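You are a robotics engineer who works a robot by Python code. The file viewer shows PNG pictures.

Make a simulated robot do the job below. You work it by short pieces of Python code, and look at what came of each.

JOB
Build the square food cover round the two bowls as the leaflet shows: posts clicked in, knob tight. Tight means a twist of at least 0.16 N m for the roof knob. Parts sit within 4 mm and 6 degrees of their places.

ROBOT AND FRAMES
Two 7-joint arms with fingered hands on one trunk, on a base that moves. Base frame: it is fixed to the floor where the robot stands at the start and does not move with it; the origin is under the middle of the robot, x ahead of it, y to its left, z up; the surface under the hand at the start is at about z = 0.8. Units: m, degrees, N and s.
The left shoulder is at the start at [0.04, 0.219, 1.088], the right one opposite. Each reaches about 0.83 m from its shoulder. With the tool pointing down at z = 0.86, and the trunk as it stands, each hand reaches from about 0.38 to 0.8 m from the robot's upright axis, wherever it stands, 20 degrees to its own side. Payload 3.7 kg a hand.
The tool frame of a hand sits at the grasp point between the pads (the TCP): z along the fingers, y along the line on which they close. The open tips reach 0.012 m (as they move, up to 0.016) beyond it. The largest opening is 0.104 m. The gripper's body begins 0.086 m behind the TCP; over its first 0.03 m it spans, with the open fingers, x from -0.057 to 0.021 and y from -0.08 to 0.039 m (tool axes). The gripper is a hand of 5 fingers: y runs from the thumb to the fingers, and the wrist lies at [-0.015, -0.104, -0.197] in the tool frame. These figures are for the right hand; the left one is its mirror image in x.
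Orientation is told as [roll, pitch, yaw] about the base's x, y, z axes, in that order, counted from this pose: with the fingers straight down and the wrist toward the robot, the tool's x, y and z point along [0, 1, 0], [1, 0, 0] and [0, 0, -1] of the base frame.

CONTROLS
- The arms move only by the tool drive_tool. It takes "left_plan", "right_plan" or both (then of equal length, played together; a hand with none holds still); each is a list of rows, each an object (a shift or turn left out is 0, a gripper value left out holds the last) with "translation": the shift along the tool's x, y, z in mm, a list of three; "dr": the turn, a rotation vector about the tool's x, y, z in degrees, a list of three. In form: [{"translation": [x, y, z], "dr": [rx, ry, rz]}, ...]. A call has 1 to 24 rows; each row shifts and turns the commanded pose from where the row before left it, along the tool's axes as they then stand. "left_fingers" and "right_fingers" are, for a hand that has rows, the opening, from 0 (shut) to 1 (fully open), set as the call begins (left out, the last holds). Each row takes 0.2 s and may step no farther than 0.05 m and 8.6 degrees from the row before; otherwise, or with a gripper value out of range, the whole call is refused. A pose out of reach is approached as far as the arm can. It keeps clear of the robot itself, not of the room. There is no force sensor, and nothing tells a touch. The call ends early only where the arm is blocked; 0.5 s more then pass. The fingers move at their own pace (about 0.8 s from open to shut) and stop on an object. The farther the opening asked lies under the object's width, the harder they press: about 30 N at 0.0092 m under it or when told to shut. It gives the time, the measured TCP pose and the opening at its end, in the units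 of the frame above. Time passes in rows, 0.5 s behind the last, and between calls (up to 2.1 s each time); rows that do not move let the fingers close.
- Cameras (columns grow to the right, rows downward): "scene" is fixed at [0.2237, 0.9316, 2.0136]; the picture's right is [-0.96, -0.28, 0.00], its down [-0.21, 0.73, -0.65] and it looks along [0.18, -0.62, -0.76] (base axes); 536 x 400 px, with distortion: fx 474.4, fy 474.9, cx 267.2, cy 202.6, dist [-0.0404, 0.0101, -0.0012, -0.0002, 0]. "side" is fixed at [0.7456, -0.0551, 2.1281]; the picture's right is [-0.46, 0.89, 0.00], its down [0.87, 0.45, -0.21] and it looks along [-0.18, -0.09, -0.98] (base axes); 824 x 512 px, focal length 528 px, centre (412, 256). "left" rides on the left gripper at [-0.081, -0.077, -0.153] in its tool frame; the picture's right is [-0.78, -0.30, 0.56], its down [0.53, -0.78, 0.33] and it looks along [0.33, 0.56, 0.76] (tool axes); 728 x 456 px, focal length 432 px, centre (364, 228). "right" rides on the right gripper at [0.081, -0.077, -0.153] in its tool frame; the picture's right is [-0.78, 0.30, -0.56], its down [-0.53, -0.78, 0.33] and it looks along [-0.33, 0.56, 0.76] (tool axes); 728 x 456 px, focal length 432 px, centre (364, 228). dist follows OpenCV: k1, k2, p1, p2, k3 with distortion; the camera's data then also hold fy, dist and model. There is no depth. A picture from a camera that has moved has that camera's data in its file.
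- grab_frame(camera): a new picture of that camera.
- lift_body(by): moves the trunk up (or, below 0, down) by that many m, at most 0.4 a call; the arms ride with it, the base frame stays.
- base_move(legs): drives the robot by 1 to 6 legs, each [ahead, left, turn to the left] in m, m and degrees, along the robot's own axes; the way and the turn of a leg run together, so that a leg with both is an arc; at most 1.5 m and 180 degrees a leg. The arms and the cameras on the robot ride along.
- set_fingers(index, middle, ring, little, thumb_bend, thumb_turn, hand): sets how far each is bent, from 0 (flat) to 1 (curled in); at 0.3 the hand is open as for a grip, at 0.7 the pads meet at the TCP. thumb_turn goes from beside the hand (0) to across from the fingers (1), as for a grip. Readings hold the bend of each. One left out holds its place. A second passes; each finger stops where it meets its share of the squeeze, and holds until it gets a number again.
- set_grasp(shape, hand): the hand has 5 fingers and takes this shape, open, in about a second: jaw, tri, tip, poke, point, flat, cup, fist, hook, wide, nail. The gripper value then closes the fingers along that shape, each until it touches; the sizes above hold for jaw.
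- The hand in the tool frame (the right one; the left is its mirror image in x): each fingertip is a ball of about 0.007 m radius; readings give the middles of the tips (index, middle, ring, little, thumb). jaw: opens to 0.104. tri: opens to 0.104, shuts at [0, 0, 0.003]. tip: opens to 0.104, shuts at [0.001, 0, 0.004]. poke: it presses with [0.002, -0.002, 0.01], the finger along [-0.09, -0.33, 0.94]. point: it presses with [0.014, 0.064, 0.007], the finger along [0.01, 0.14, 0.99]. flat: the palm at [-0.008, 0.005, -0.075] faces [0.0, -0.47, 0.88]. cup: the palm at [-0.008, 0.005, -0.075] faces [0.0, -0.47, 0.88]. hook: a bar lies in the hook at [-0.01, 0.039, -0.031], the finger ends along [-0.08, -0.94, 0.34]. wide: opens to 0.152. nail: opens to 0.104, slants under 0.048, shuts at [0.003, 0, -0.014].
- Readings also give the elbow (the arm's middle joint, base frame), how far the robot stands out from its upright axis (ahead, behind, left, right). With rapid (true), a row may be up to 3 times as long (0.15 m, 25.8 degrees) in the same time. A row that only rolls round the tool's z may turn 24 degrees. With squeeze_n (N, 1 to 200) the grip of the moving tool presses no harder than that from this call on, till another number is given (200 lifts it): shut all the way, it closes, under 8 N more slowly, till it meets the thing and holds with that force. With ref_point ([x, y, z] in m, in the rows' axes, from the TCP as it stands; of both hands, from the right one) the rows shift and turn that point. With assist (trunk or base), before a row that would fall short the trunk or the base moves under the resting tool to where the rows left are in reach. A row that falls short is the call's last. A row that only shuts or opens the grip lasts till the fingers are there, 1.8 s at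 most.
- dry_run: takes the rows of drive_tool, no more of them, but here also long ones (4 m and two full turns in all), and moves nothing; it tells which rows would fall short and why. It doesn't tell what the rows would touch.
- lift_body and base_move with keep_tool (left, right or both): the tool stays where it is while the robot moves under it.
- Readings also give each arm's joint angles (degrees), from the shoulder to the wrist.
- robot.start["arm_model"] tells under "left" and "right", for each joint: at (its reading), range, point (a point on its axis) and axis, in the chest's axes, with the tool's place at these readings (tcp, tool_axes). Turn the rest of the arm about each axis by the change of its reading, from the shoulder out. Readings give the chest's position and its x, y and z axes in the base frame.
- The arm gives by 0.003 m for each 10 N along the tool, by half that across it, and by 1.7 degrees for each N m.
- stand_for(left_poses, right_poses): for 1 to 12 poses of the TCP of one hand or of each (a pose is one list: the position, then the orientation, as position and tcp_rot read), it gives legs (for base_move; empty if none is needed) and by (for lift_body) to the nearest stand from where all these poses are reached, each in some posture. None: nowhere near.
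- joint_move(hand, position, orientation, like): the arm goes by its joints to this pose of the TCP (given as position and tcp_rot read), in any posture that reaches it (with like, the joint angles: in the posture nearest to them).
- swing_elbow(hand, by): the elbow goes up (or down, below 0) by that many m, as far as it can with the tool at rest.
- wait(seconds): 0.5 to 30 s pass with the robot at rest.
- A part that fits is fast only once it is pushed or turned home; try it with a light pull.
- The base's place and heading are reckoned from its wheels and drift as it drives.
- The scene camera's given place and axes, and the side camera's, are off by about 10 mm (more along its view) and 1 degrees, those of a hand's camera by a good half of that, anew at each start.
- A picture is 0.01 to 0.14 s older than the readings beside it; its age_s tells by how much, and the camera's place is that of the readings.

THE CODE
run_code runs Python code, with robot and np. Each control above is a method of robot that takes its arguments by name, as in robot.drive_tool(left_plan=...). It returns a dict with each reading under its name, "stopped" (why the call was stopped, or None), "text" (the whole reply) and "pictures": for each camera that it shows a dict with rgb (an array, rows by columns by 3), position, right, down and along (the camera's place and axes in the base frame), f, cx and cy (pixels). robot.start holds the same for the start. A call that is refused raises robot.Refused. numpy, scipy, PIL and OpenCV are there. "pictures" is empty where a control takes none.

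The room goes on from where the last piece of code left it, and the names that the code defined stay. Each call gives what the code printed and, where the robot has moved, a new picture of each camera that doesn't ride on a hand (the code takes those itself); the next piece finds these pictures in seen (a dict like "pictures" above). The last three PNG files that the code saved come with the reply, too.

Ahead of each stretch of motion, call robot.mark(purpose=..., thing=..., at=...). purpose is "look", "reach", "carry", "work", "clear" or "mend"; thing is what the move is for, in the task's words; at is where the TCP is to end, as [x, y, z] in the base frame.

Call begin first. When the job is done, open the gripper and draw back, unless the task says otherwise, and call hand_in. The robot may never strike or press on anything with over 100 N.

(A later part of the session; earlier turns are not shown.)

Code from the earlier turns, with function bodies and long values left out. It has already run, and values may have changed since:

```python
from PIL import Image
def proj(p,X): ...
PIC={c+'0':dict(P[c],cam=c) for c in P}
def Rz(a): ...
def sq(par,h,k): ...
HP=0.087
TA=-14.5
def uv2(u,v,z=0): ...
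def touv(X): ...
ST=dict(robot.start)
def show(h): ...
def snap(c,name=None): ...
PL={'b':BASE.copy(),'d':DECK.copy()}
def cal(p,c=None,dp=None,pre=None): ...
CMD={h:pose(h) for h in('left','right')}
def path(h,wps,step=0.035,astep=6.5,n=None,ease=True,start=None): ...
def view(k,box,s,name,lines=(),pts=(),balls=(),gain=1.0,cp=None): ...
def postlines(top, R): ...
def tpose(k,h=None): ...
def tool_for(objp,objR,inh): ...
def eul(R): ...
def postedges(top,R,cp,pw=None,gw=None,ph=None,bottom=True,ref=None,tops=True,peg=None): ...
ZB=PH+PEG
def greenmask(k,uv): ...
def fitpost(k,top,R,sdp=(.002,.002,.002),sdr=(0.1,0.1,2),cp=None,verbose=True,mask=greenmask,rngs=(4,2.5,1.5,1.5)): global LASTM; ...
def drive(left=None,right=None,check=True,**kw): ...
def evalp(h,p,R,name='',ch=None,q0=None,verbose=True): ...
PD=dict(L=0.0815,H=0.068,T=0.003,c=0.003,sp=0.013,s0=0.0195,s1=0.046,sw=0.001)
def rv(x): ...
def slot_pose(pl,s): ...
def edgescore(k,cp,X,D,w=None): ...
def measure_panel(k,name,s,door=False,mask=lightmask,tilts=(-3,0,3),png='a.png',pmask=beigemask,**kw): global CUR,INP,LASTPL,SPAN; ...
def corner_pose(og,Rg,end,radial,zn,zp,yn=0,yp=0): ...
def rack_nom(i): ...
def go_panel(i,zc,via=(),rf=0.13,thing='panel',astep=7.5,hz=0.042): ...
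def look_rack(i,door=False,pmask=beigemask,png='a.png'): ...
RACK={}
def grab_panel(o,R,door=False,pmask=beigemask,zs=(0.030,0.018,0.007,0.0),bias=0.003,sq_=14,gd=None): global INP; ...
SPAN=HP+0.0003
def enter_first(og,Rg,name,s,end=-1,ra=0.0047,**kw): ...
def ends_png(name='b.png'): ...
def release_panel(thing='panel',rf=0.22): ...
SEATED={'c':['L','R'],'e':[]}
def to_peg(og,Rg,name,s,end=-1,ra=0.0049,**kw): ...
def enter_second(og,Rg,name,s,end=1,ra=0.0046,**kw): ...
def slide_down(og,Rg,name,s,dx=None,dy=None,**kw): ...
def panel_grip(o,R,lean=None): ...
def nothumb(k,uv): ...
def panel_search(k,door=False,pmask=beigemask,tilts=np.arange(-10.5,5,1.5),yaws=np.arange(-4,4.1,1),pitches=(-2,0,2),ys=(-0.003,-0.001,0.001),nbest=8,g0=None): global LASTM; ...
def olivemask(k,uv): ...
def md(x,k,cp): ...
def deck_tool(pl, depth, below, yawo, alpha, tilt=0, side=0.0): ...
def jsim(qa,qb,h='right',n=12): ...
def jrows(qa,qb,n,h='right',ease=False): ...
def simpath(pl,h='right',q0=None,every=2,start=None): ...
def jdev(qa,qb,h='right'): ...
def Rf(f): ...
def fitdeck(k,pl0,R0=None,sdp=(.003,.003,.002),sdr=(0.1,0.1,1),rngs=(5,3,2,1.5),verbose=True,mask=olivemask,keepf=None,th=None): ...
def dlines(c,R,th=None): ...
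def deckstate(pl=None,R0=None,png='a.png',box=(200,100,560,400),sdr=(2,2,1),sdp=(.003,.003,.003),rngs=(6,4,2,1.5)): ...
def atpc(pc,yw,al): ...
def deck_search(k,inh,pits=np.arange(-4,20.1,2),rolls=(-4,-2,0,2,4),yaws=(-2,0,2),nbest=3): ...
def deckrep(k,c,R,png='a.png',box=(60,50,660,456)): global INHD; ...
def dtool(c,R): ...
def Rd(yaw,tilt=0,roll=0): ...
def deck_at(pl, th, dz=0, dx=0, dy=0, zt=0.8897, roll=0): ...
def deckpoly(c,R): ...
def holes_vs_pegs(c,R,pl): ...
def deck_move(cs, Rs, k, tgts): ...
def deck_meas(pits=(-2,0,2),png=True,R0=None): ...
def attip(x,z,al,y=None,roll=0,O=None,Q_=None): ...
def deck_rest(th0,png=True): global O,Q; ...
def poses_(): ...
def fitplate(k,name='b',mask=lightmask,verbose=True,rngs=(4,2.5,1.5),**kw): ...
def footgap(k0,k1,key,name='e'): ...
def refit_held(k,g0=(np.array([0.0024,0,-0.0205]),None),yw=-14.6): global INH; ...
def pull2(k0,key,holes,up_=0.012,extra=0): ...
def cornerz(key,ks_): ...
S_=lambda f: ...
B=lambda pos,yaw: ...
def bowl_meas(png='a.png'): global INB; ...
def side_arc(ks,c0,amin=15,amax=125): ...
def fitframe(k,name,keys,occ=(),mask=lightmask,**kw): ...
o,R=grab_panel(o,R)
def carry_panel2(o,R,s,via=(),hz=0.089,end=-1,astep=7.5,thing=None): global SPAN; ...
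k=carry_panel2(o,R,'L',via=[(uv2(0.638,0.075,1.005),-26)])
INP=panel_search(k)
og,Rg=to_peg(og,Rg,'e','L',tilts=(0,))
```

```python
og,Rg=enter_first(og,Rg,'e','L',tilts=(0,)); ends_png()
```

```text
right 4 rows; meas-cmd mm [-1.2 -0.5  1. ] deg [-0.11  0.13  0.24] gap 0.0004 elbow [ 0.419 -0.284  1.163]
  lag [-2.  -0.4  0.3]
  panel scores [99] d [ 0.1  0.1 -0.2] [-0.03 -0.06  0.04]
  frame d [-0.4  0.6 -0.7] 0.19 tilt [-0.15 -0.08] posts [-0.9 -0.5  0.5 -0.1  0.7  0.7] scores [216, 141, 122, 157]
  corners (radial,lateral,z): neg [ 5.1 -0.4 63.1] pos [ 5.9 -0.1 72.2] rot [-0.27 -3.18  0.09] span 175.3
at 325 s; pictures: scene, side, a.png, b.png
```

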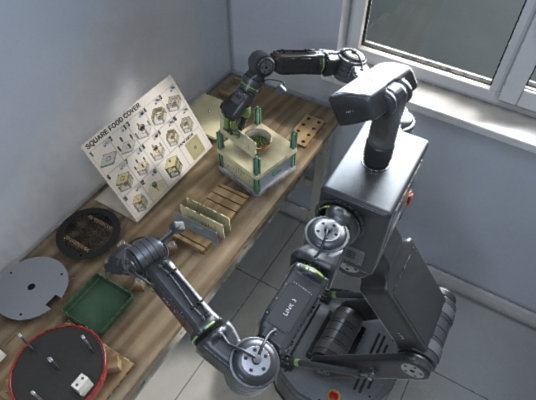

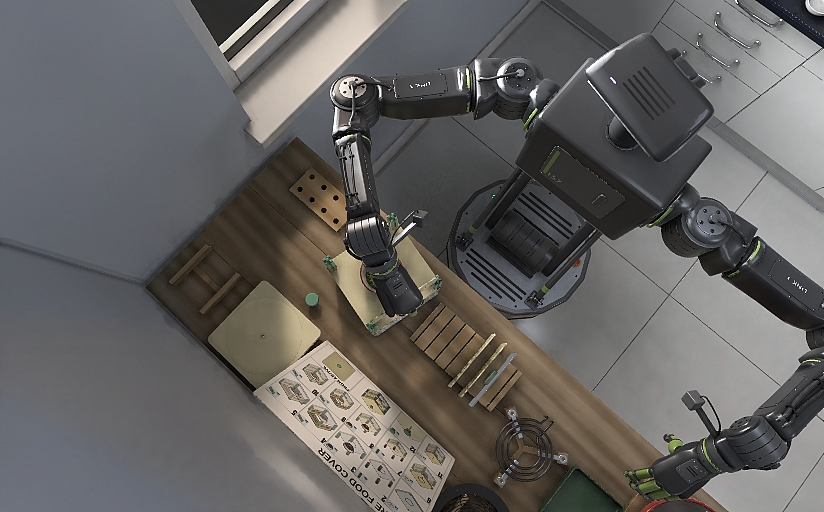

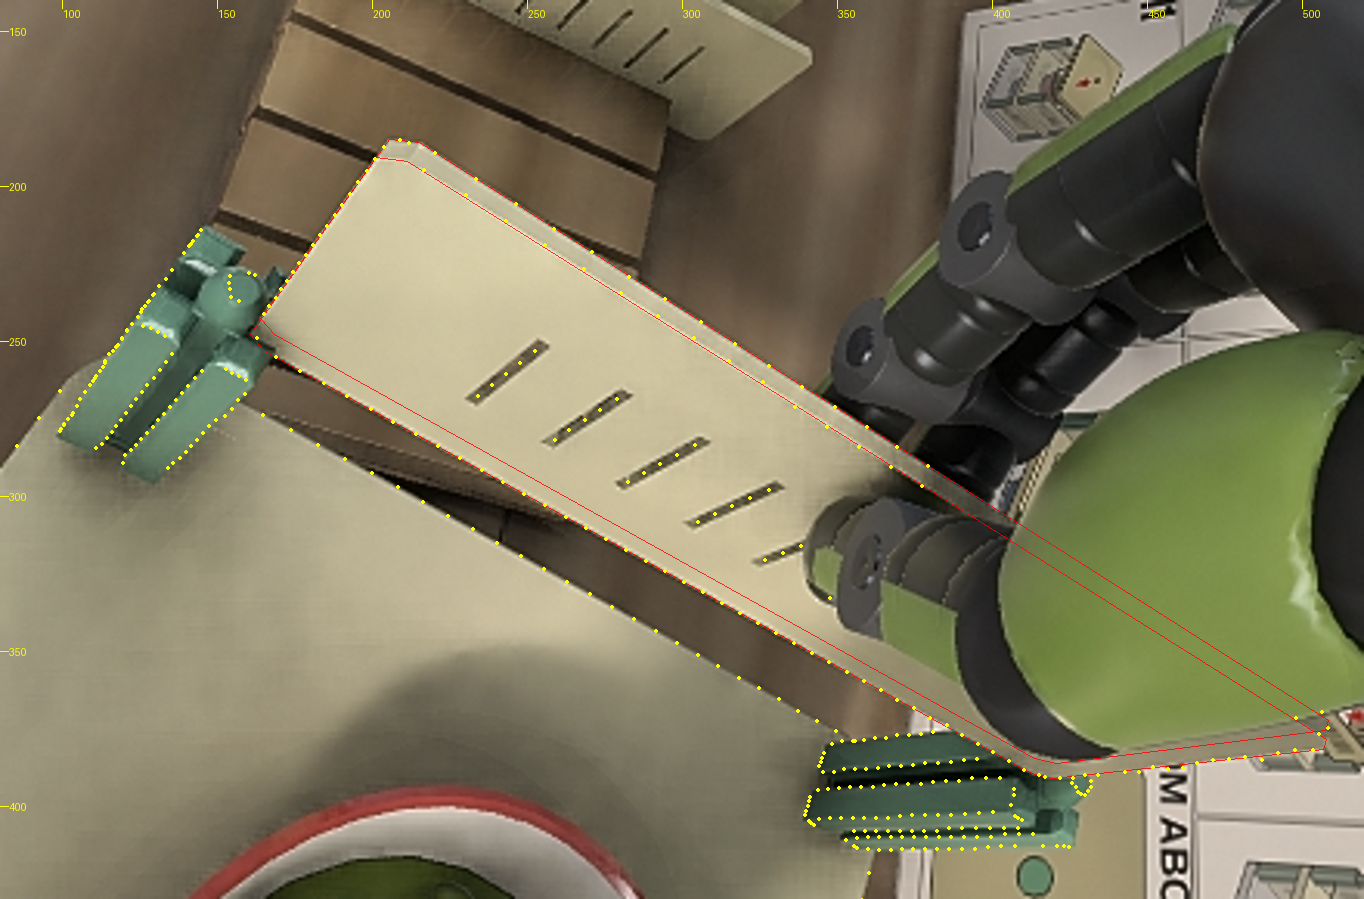

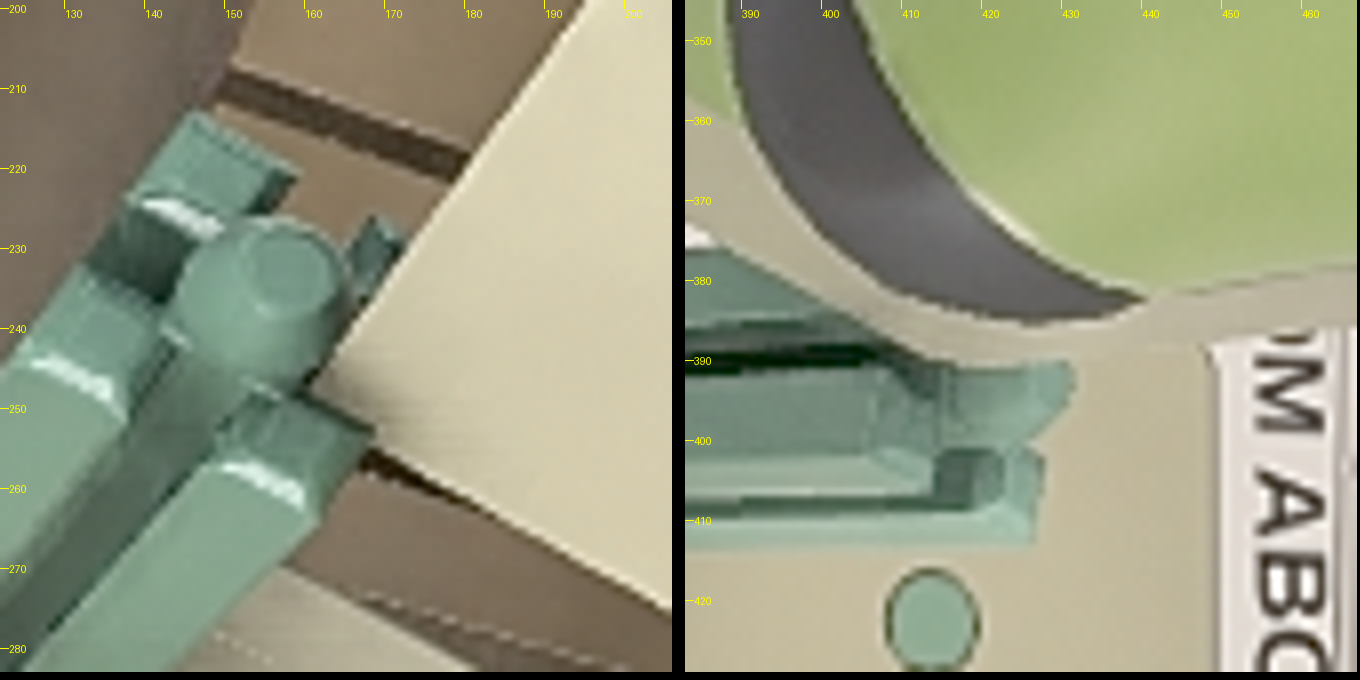

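```python
og,Rg=enter_second(og,Rg,'e','L',ra=0.005,tilts=(0,)); ends_png()
```

```text
right 5 rows; meas-cmd mm [2.2 0.6 0.7] deg [ 0.37 -0.02  0.05] gap 0.0015 elbow [ 0.425 -0.284  1.157]
  lag [1.5 0.7 1.7]
  panel scores [106] d [ 1.1 -0.7  0.5] [-0.33 -1.22 -1.56]
  frame d [ 0.6  0.9 -0.6] -0.35 tilt [-0.2  -0.17] posts [ 0.6  0.4 -2.4  0.2  1.3  1.2] scores [184, 126, 139, 97]
  corners (radial,lateral,z): neg [ 5.1  3.7 59.8] pos [ 5.2 -1.1 62.5] rot [-0.02 -0.92 -1.67] span 174.8
at 327 s; pictures: scene, side, a.png, b.png
```

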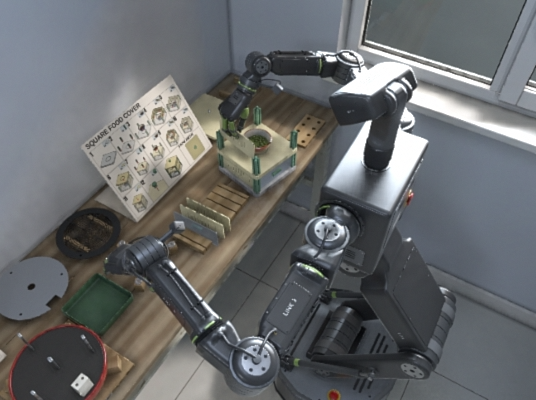

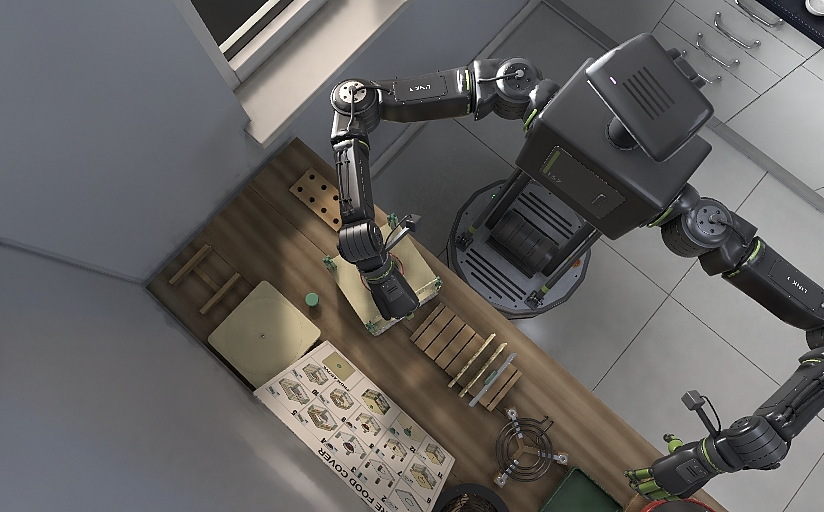

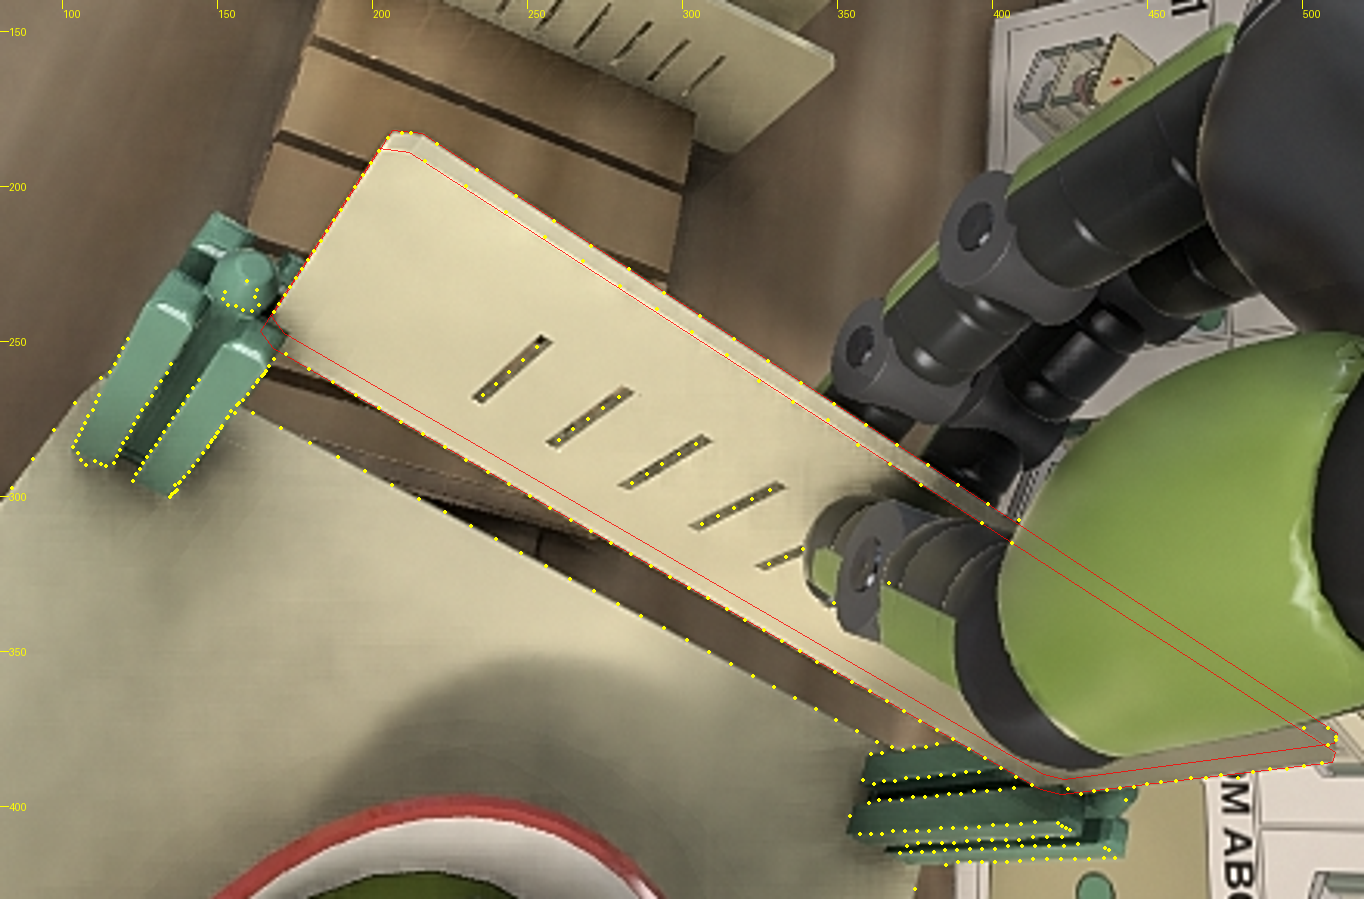

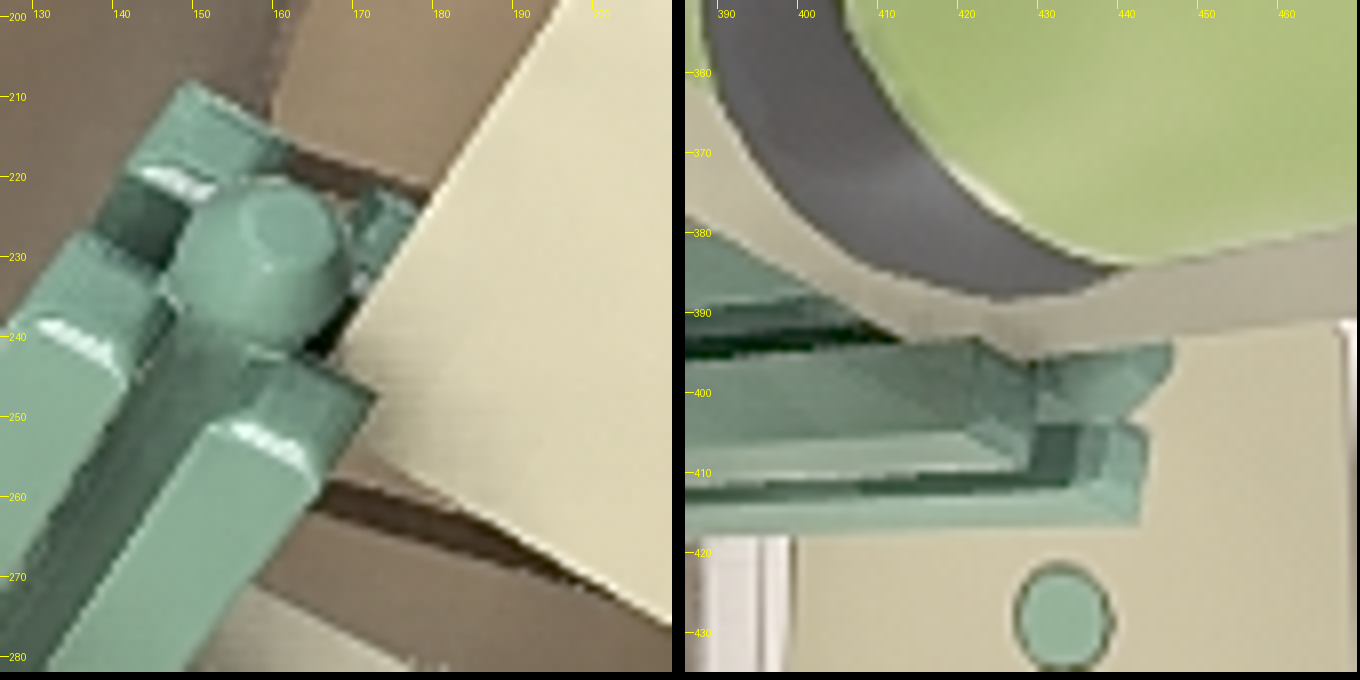

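```python
k=list(PIC)[-1]; kprev=list(PIC)[-2]; print(k,kprev)
def fitlean(k,key,pl=None,rng=6,show_=True):
    pl=PL['e'] if pl is None else pl; cp=cal(PIC[k]); b=sq(pl,HP,key); C=[]
    for a in np.arange(-rng,rng+.1,1.0):
        for c_ in np.arange(-rng,rng+.1,1.0):
            R_=Rz(pl[3])@rv([a,c_,0]); X,D=postedges(b+R_@[0,0,ZB],R_,cp); C.append((edgescore(k,cp,X,D,greenmask(k,proj(cp,X))),R_))
    C.sort(key=lambda c:-c[0]); out=[]
    for s_,R_ in C[:4]:
        t,R2,cv=fitpost(k,b+R_@[0,0,ZB],R_,sdp=(.002,.002,.001),sdr=(2,2,3),rngs=(2,1.5,1.5),verbose=False); X,D=postedges(t,R2,cp); out.append((edgescore(k,cp,X,D,greenmask(k,proj(cp,X))),t,R2))
    s_,t,R2=max(out,key=lambda o:o[0]); print(' ',k,key,'score',round(s_),'foot',(Rz(-pl[3])@(t+R2@[0,0,-ZB]-b)*1000).round(1),'top',(Rz(-pl[3])@(t-[0,0,ZB]-b)*1000).round(1),'lean',eul(Rz(-pl[3])@R2)); return t,R2
o_=Image.new('RGB',(1400,1000))
for j,kk in enumerate((kprev,k)):
    c,R_,sc=fitdeck(kk,PL['e'],sdp=(.002,.002,.001),sdr=(.2,.2,.5),rngs=(4,2,1.5),keepf=lambda A,tag,U:(tag!='hole')&(tag!='ring')); pl=np.r_[c,eul(R_)[2]]
    a=fitlean(kk,'NL',pl); b=fitlean(kk,'FL',pl)
    o_.paste(view(kk,(85,200,195,310),4.5,None,lines=postlines(*a)),(700*j,0)); o_.paste(view(kk,(330,350,470,450),4.9,None,lines=postlines(*b),gain=1.5),(700*j,500))
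o_.save('a.png')
```

```text
right231 right230
  fit: n 47 used 42 inl 42 medres px 0.07
  deck d [-0.4  0.3 -0.7] [-0.    0.09 -0.05] sd [0.09 0.16 0.44] [0.19 0.17 0.08] score 40
  right230 NL score 2369 foot [-0.4  1.2 -1.8] top [-1.   1.7 -1.8] lean [-0.42 -0.47  1.25]
  right230 FL score 3053 foot [ 2.2  1.4 -3.1] top [ 3.4  1.7 -3.1] lean [-0.22  0.89  0.3 ]
  fit: n 47 used 42 inl 41 medres px 0.08
  deck d [0.5 0.5 0.2] [ 0.   -0.01 -0.09] sd [0.08 0.16 0.41] [0.19 0.18 0.08] score 40
  right231 NL score 2387 foot [ 0.4  1.4 -1.6] top [ 0.2  5.  -1.7] lean [-2.75 -0.29 -2.81]
  right231 FL score 2854 foot [ 2.   1.  -2.3] top [ 3.9  0.6 -2.4] lean [0.28 1.43 0.56]
at 327 s; pictures: a.png
```

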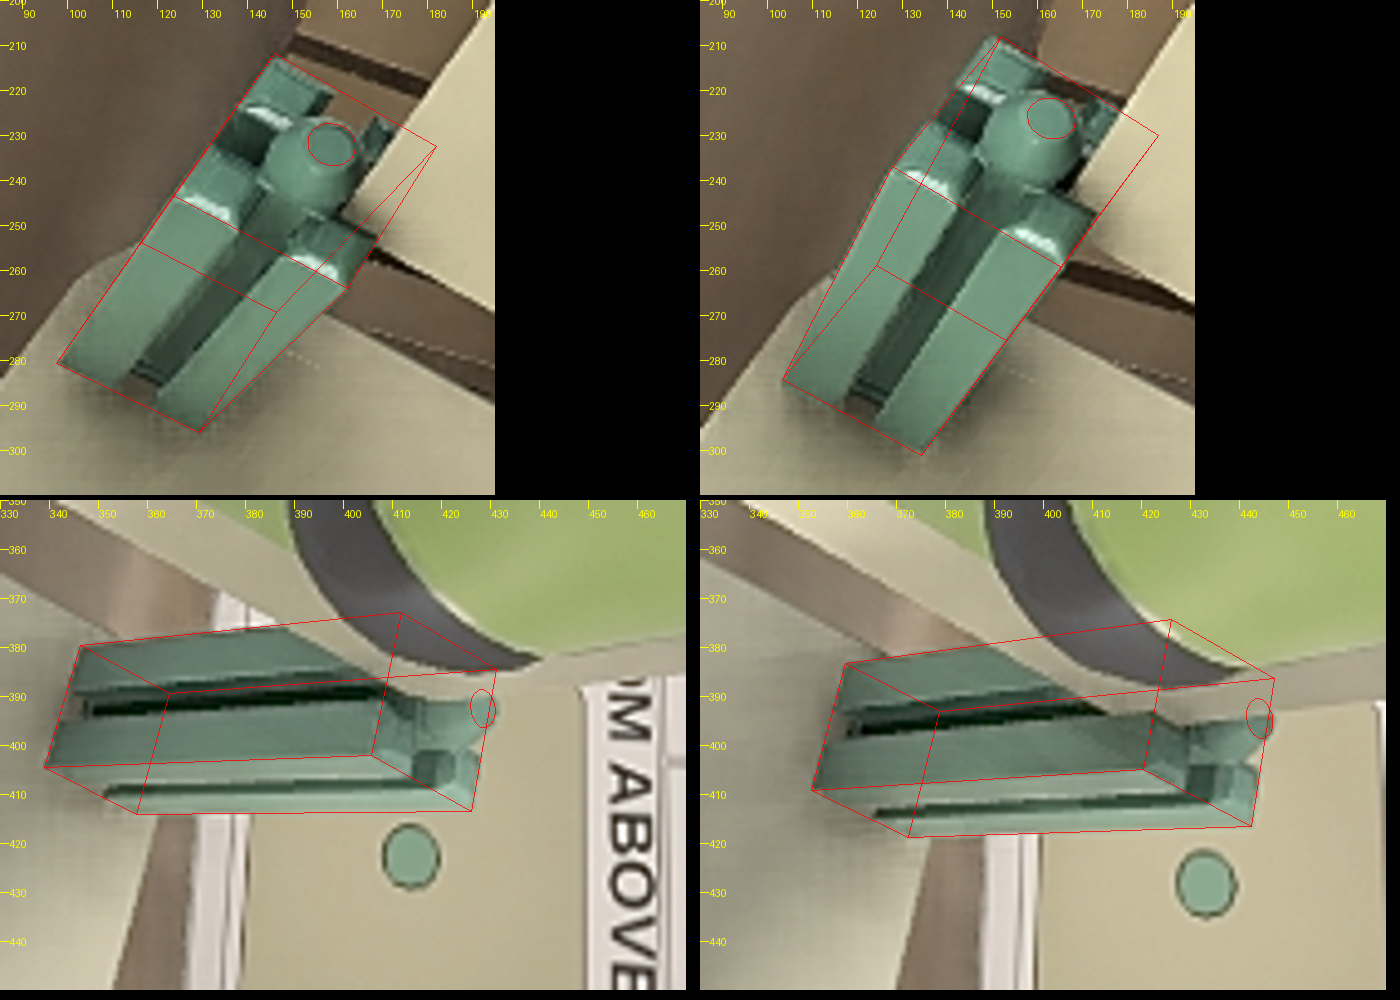

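```python
def nominal_slot(k,s):
    global CUR,SPAN
    c,R_,sc=fitdeck(k,PL['e'],sdp=(.002,.002,.001),sdr=(.2,.2,.5),rngs=(4,2,1.5),keepf=lambda A,tag,U:(tag!='hole')&(tag!='ring'),verbose=False); og,Rg=slot_pose(np.r_[c,eul(R_)[2]],s); SPAN=HP+0.0002
    p,Rt=tpose(k); o=p+Rt@INP[0]; Rp=Rt@INP[1]; CUR=[]
    for s_ in (-1,1):
        v=Rg.T@(o+Rp@[s_*PD['L'],0,0]-og); CUR.append(np.array([SPAN-s_*v[0],v[1],v[2]])*1000)
    print('  nominal slot: corners',CUR[0].round(1),CUR[1].round(1),eul(Rg.T@Rp),round(sc)); return og,Rg
og,Rg=nominal_slot(k,'L')
rows=[corner_pose(og,Rg,-1,0.0048,z,z+dz,a*CUR[0][1]/1000+(1-a)*0.0003,a*CUR[1][1]/1000+(1-a)*0.0003) for a,z,dz in ((0.5,0.058,0.0015),(0.1,0.054,0.0005),(0,0.048,0))]
drive(right=rows); k=snap('right'); og,Rg=measure_panel(k,'e','L',tilts=(0,)); og,Rg=nominal_slot(k,'L'); fitlean(k,'NL'); fitlean(k,'FL'); ends_png()
```

```text
nominal slot: corners [ 5.8  3.6 58.9] [ 3.9 -1.3 61.6] [-0.02 -0.92 -1.72] 40
right 3 rows; meas-cmd mm [-0.2 -0.6 -0.4] deg [-0.05 -0.03 -0.08] gap 0.0015 elbow [ 0.427 -0.281  1.15 ]
  panel scores [100] d [ 0.2 -0.  -0.2] [-0.16 -0.14 -0.3 ]
  frame d [-0.9  0.4 -0.4] -0.06 tilt [-0.15 -0.15] posts [-0.7  0.2 -0.1 -0.1  0.8  1.5] scores [192, 125, 101, 86]
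  corners (radial,lateral,z): neg [ 5.  -0.4 47.4] pos [ 4.8 -0.7 47.8] rot [-0.15 -0.14 -0.1 ] span 174.4
  nominal slot: corners [ 5.2  0.7 47.4] [ 4.4 -0.7 47.8] [-0.15 -0.14 -0.46] 40
  right232 NL score 2436 foot [-1.   0.9 -1.4] top [-0.9  1.6 -1.4] lean [-0.5   0.02 -0.15]
  right232 FL score 2546 foot [-0.5  0.1 -0.3] top [-0.   0.1 -0.3] lean [0.01 0.34 1.28]
at 328 s; pictures: scene, side, a.png, b.png
```

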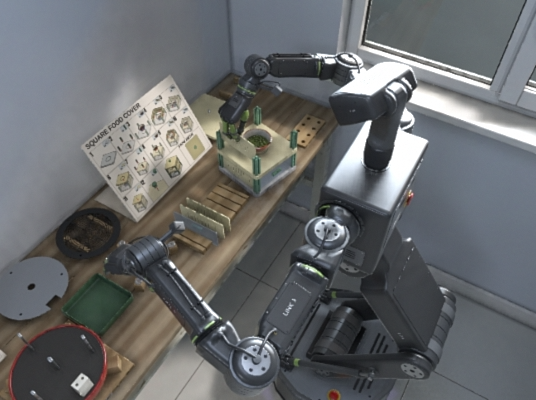

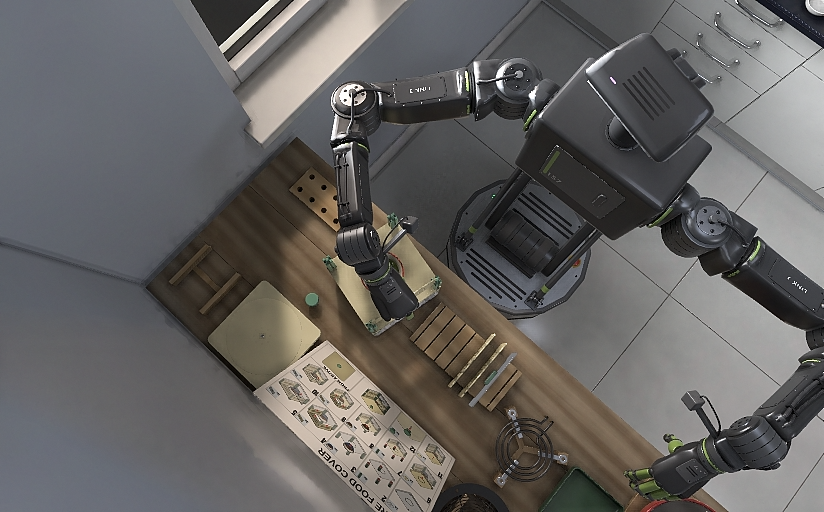

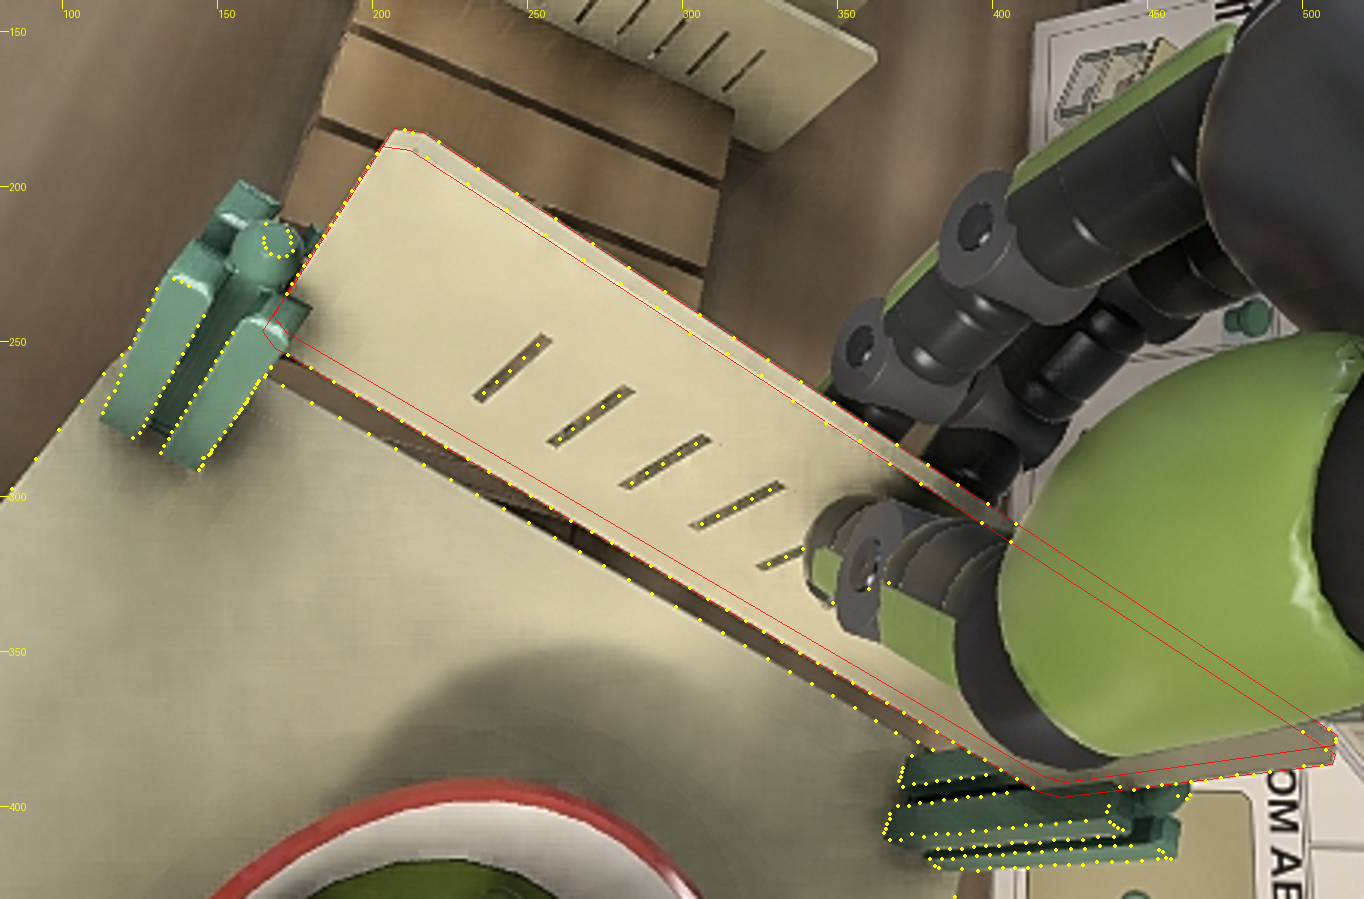

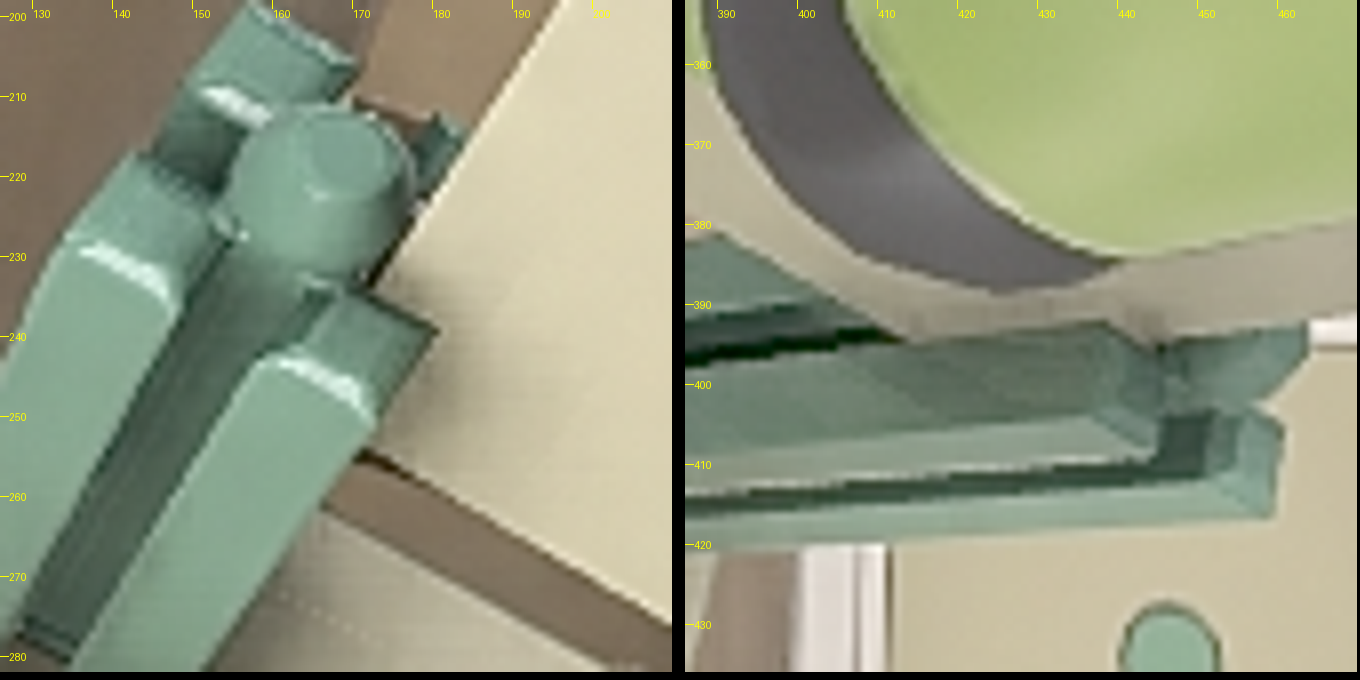

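```python
print(CUR, eul(Rg), touv(og))
robot.mark(purpose='carry',thing='panel',at=list(tool_for(og,Rg,INP)[0]))
k=slide_down(og,Rg,'e','L')
```

```text
[array([ 5.1764,  0.6556, 47.4441]), array([ 4.4103, -0.6521, 47.8378])] [  0.     0.   -28.78] [0.6408 0.0338 0.9053]
right 6 rows; meas-cmd mm [-0.3  0.2  1.2] deg [-0.18 -0.34  0.2 ] gap 0.0014 elbow [ 0.425 -0.282  1.126]
  lag [-0.6  0.5  0.7] panel bottom by hand pose -0.3
at 330 s; pictures: scene, side, a.png
```

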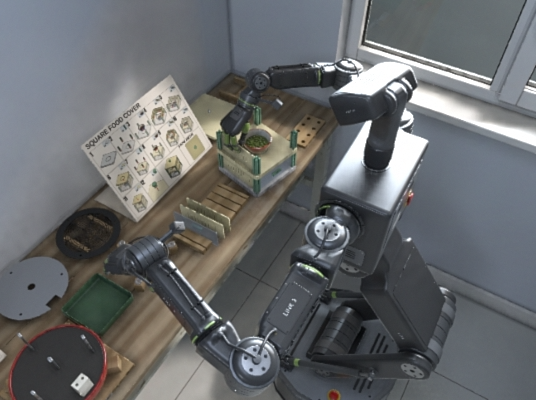

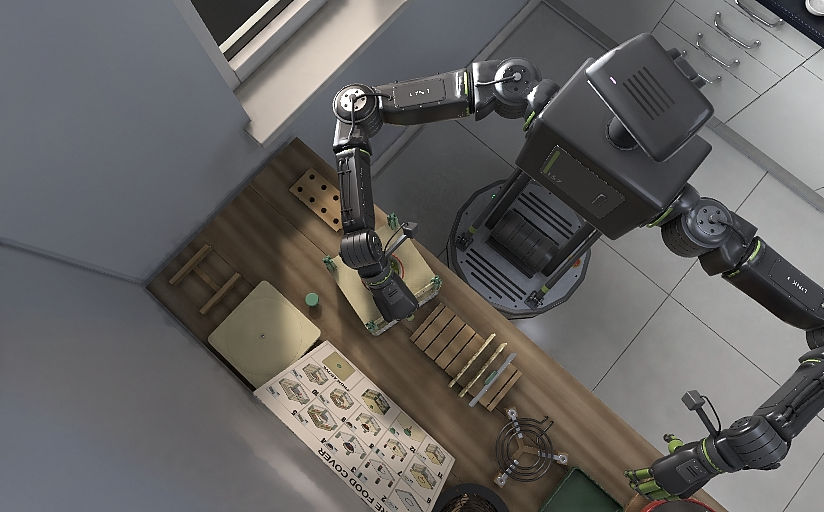

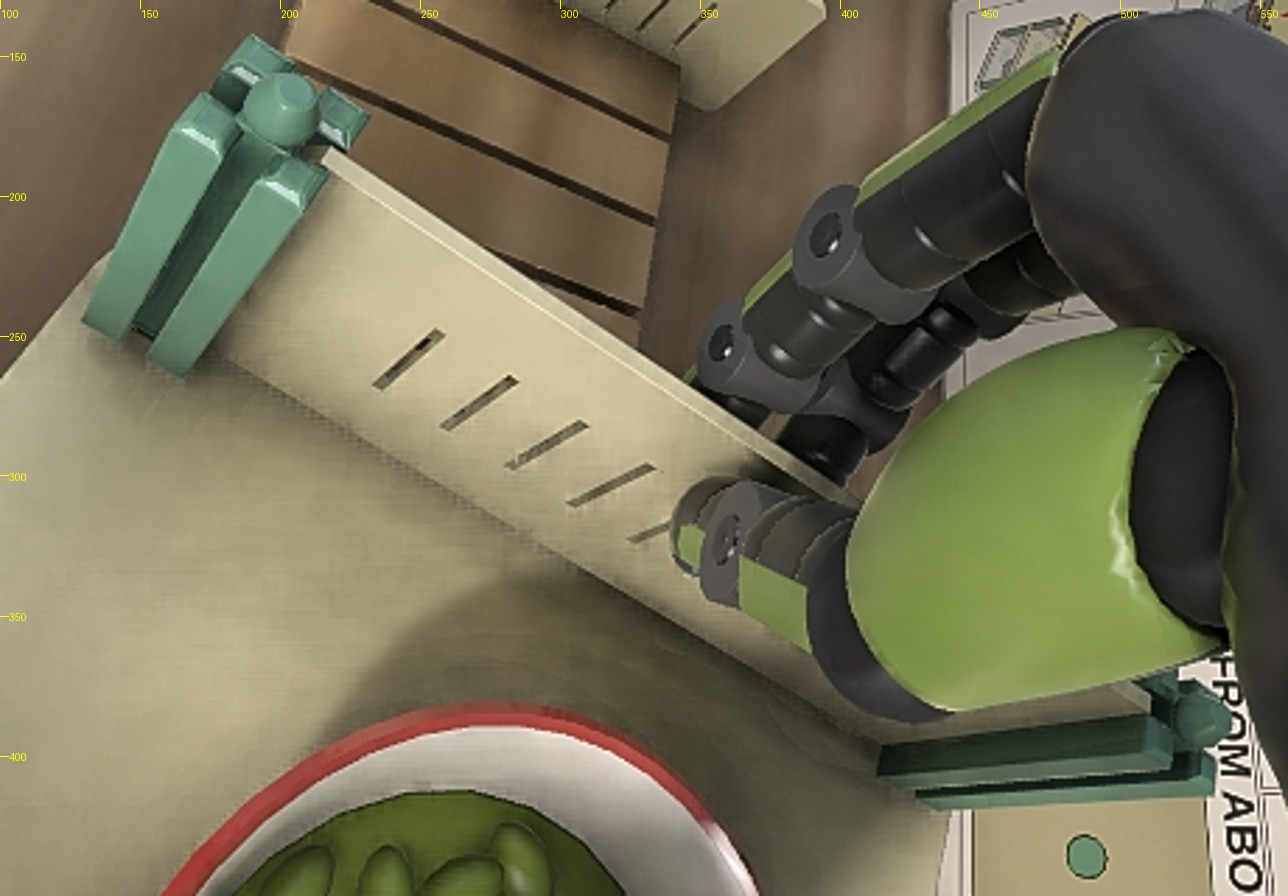

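```python
k=release_panel(); SEATED['e'].append('L')
print(RACK.keys(), touv(CMD['right'][0]), [touv(panel_grip(*rack_nom(i))[0]) for i in (4,5,6)])
view(k,(100,130,560,450),2.4,'a.png')
```

```text
right 2 rows; meas-cmd mm [ 0.9  0.5 -0.8] deg [-0.22 -0.2   0.2 ] gap 0.0248 elbow [ 0.419 -0.28   1.134]
dict_keys([]) [0.6408 0.0349 0.9633] [array([0.6284, 0.2361, 0.8672]), array([0.6287, 0.269 , 0.8672]), array([0.629 , 0.3019, 0.8672])]
at 331 s; pictures: scene, side, a.png
```

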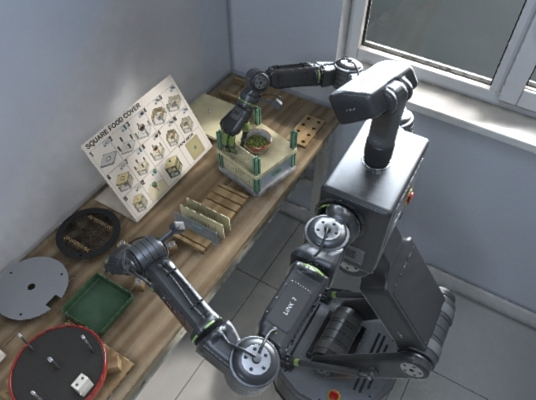

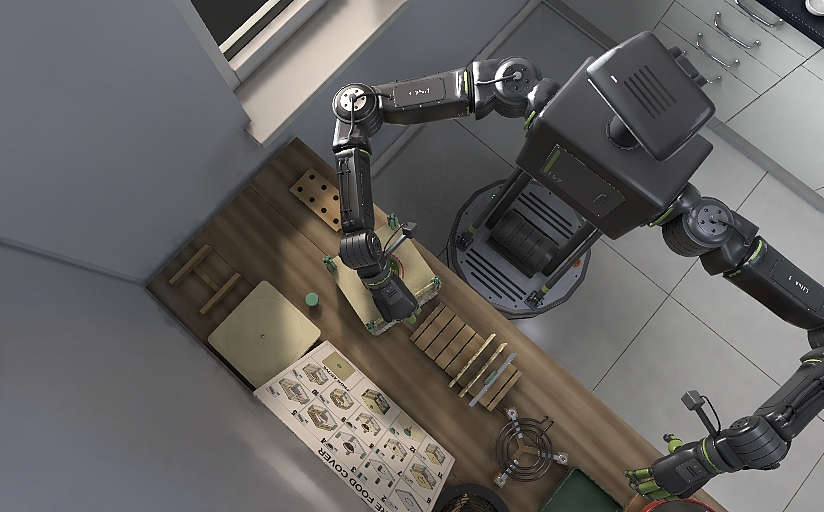

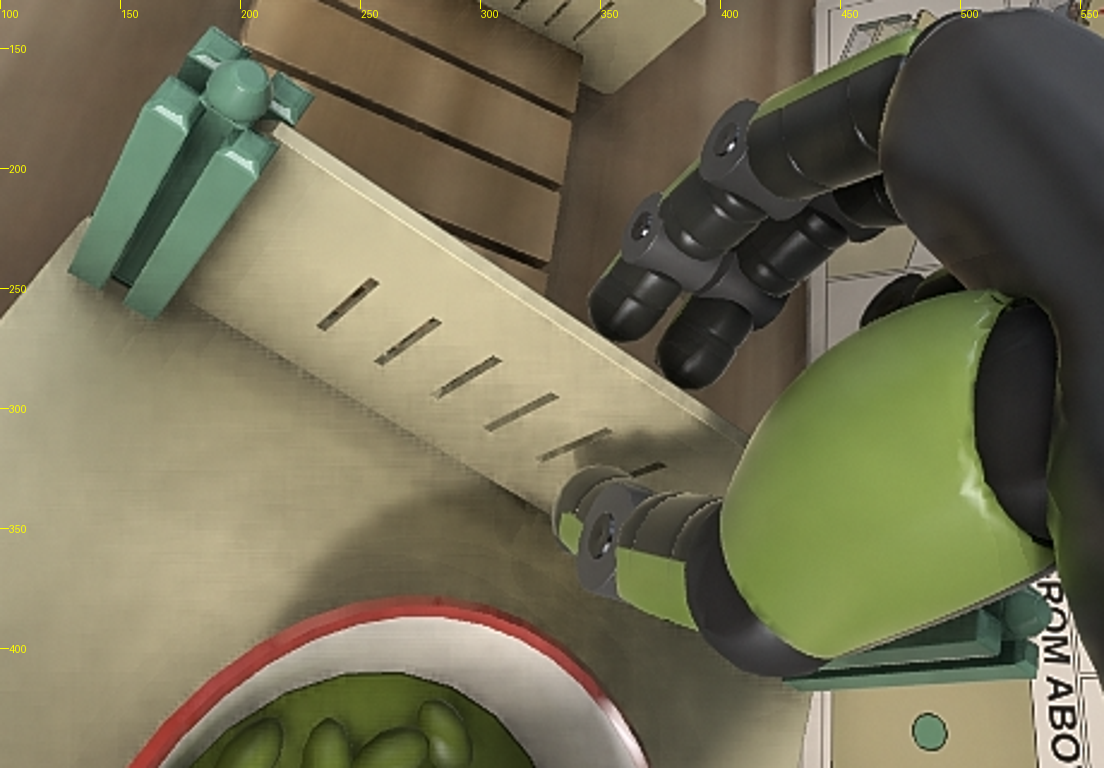

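```python
for i in (4,5,6):
    tg,Rg_=panel_grip(*rack_nom(i),lean=0 if i<6 else -12); q,e,m=evalp('right',tg,Rg_,str(i))
RACK[4]=(rack_nom(4)[0]+Rz(TA)@[0.0017,0.0009,0],rack_nom(4)[1])
go_panel(4,1.01)
o,R=look_rack(4); print(touv(ST['right_elbow']) if 'right_elbow' in ST else ST.keys())
```

```text
right 4          e=  0.0 margin   37 (J2) [ 76  14 -88  76  97 -53 -34] elbow [ 0.49 -0.12  1.09] wrist [0.64 0.13 1.06]
right 5          e=  0.0 margin   31 (J2) [ 77   8 -90  71  98 -52 -33] elbow [ 0.5  -0.09  1.1 ] wrist [0.64 0.16 1.06]
right 6          e=  0.0 margin   29 (J2) [ 76   6 -90  77  78 -47 -21] elbow [ 0.5  -0.07  1.09] wrist [0.6  0.2  1.06]
right 10 rows; meas-cmd mm [ 1.4 -0.7 -1.6] deg [-0.05 -0.19  0.05] gap 0.0135 elbow [ 0.495 -0.127  1.104]
  panel scores [63, 63, 26, 84, 63, 51, 84, 84, 50] d [-0.4 -1.7 -2.1] [ 0.1  -0.1  -0.06]
  panel [0.6297 0.2353 0.8059] [ 0.1  -0.1  -0.61] grip pt in tool [ 2.3  1.2 44.5]
[ 0.4949 -0.1273  1.1038]
at 334 s; pictures: scene, side, a.png
```

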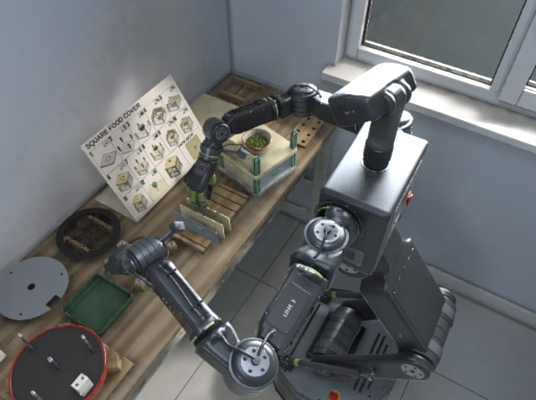

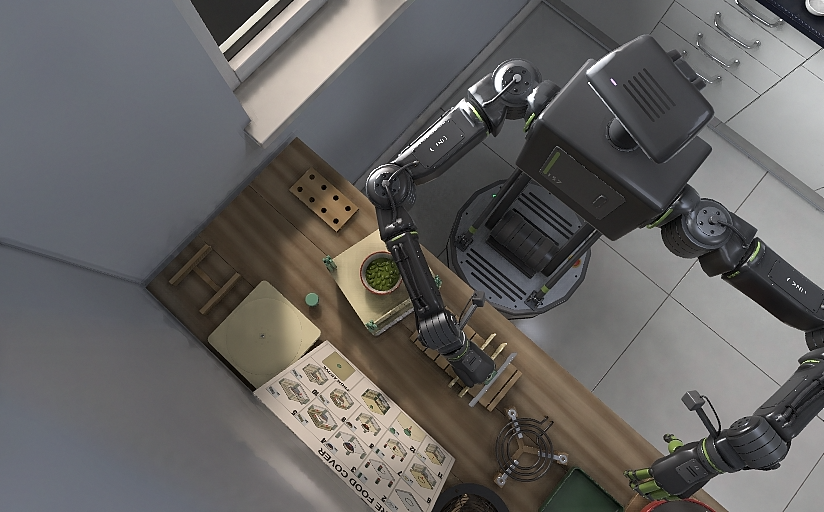

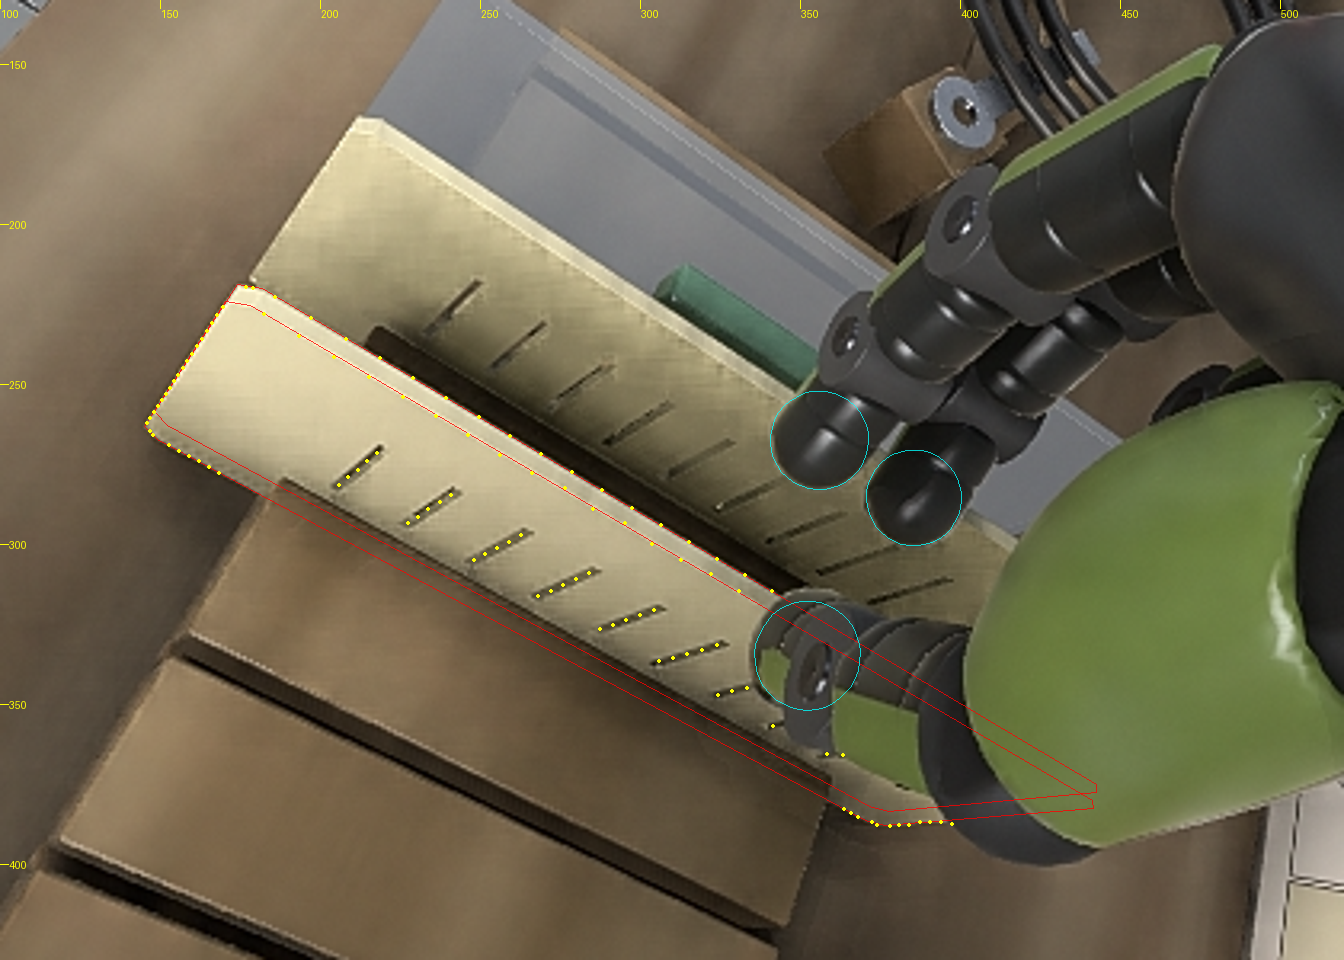

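```python
o,R=grab_panel(o,R)
print(touv(ST['right_elbow']))
```

```text
right 4 rows; meas-cmd mm [0.2 1.4 1.3] deg [ 0.24 -0.27  0.11] gap 0.0129 elbow [ 0.493 -0.125  1.086]
  panel scores [68, 48, 68, 68, 47, 68, 20, 55, 20, 54] d [-0.1  1.8  0.8] [0.02 0.06 0.1 ]
  grip pt in tool [0.8 3.6 3.9] bend [0.64, 0.66, 0.95, 0.96, 0.65, 1.0]
right 3 rows; meas-cmd mm [-1.5 -0.4 -0.8] deg [ 0.05 -0.02  0.2 ] gap 0.0007 elbow [ 0.489 -0.119  1.083]
  panel scores [59, 47, 88, 47, 88, 68, 66, 88, 61, 57] d [-1.2 -1.1  1.3] [-0.15 -0.01  0.21]
  held: grip pt in tool [ 0.2 -0.   1.7] [-0.02 -0.05 -0.3 ] gap 0.0007
[ 0.4885 -0.119   1.0833]
at 336 s; pictures: scene, side, b.png
```

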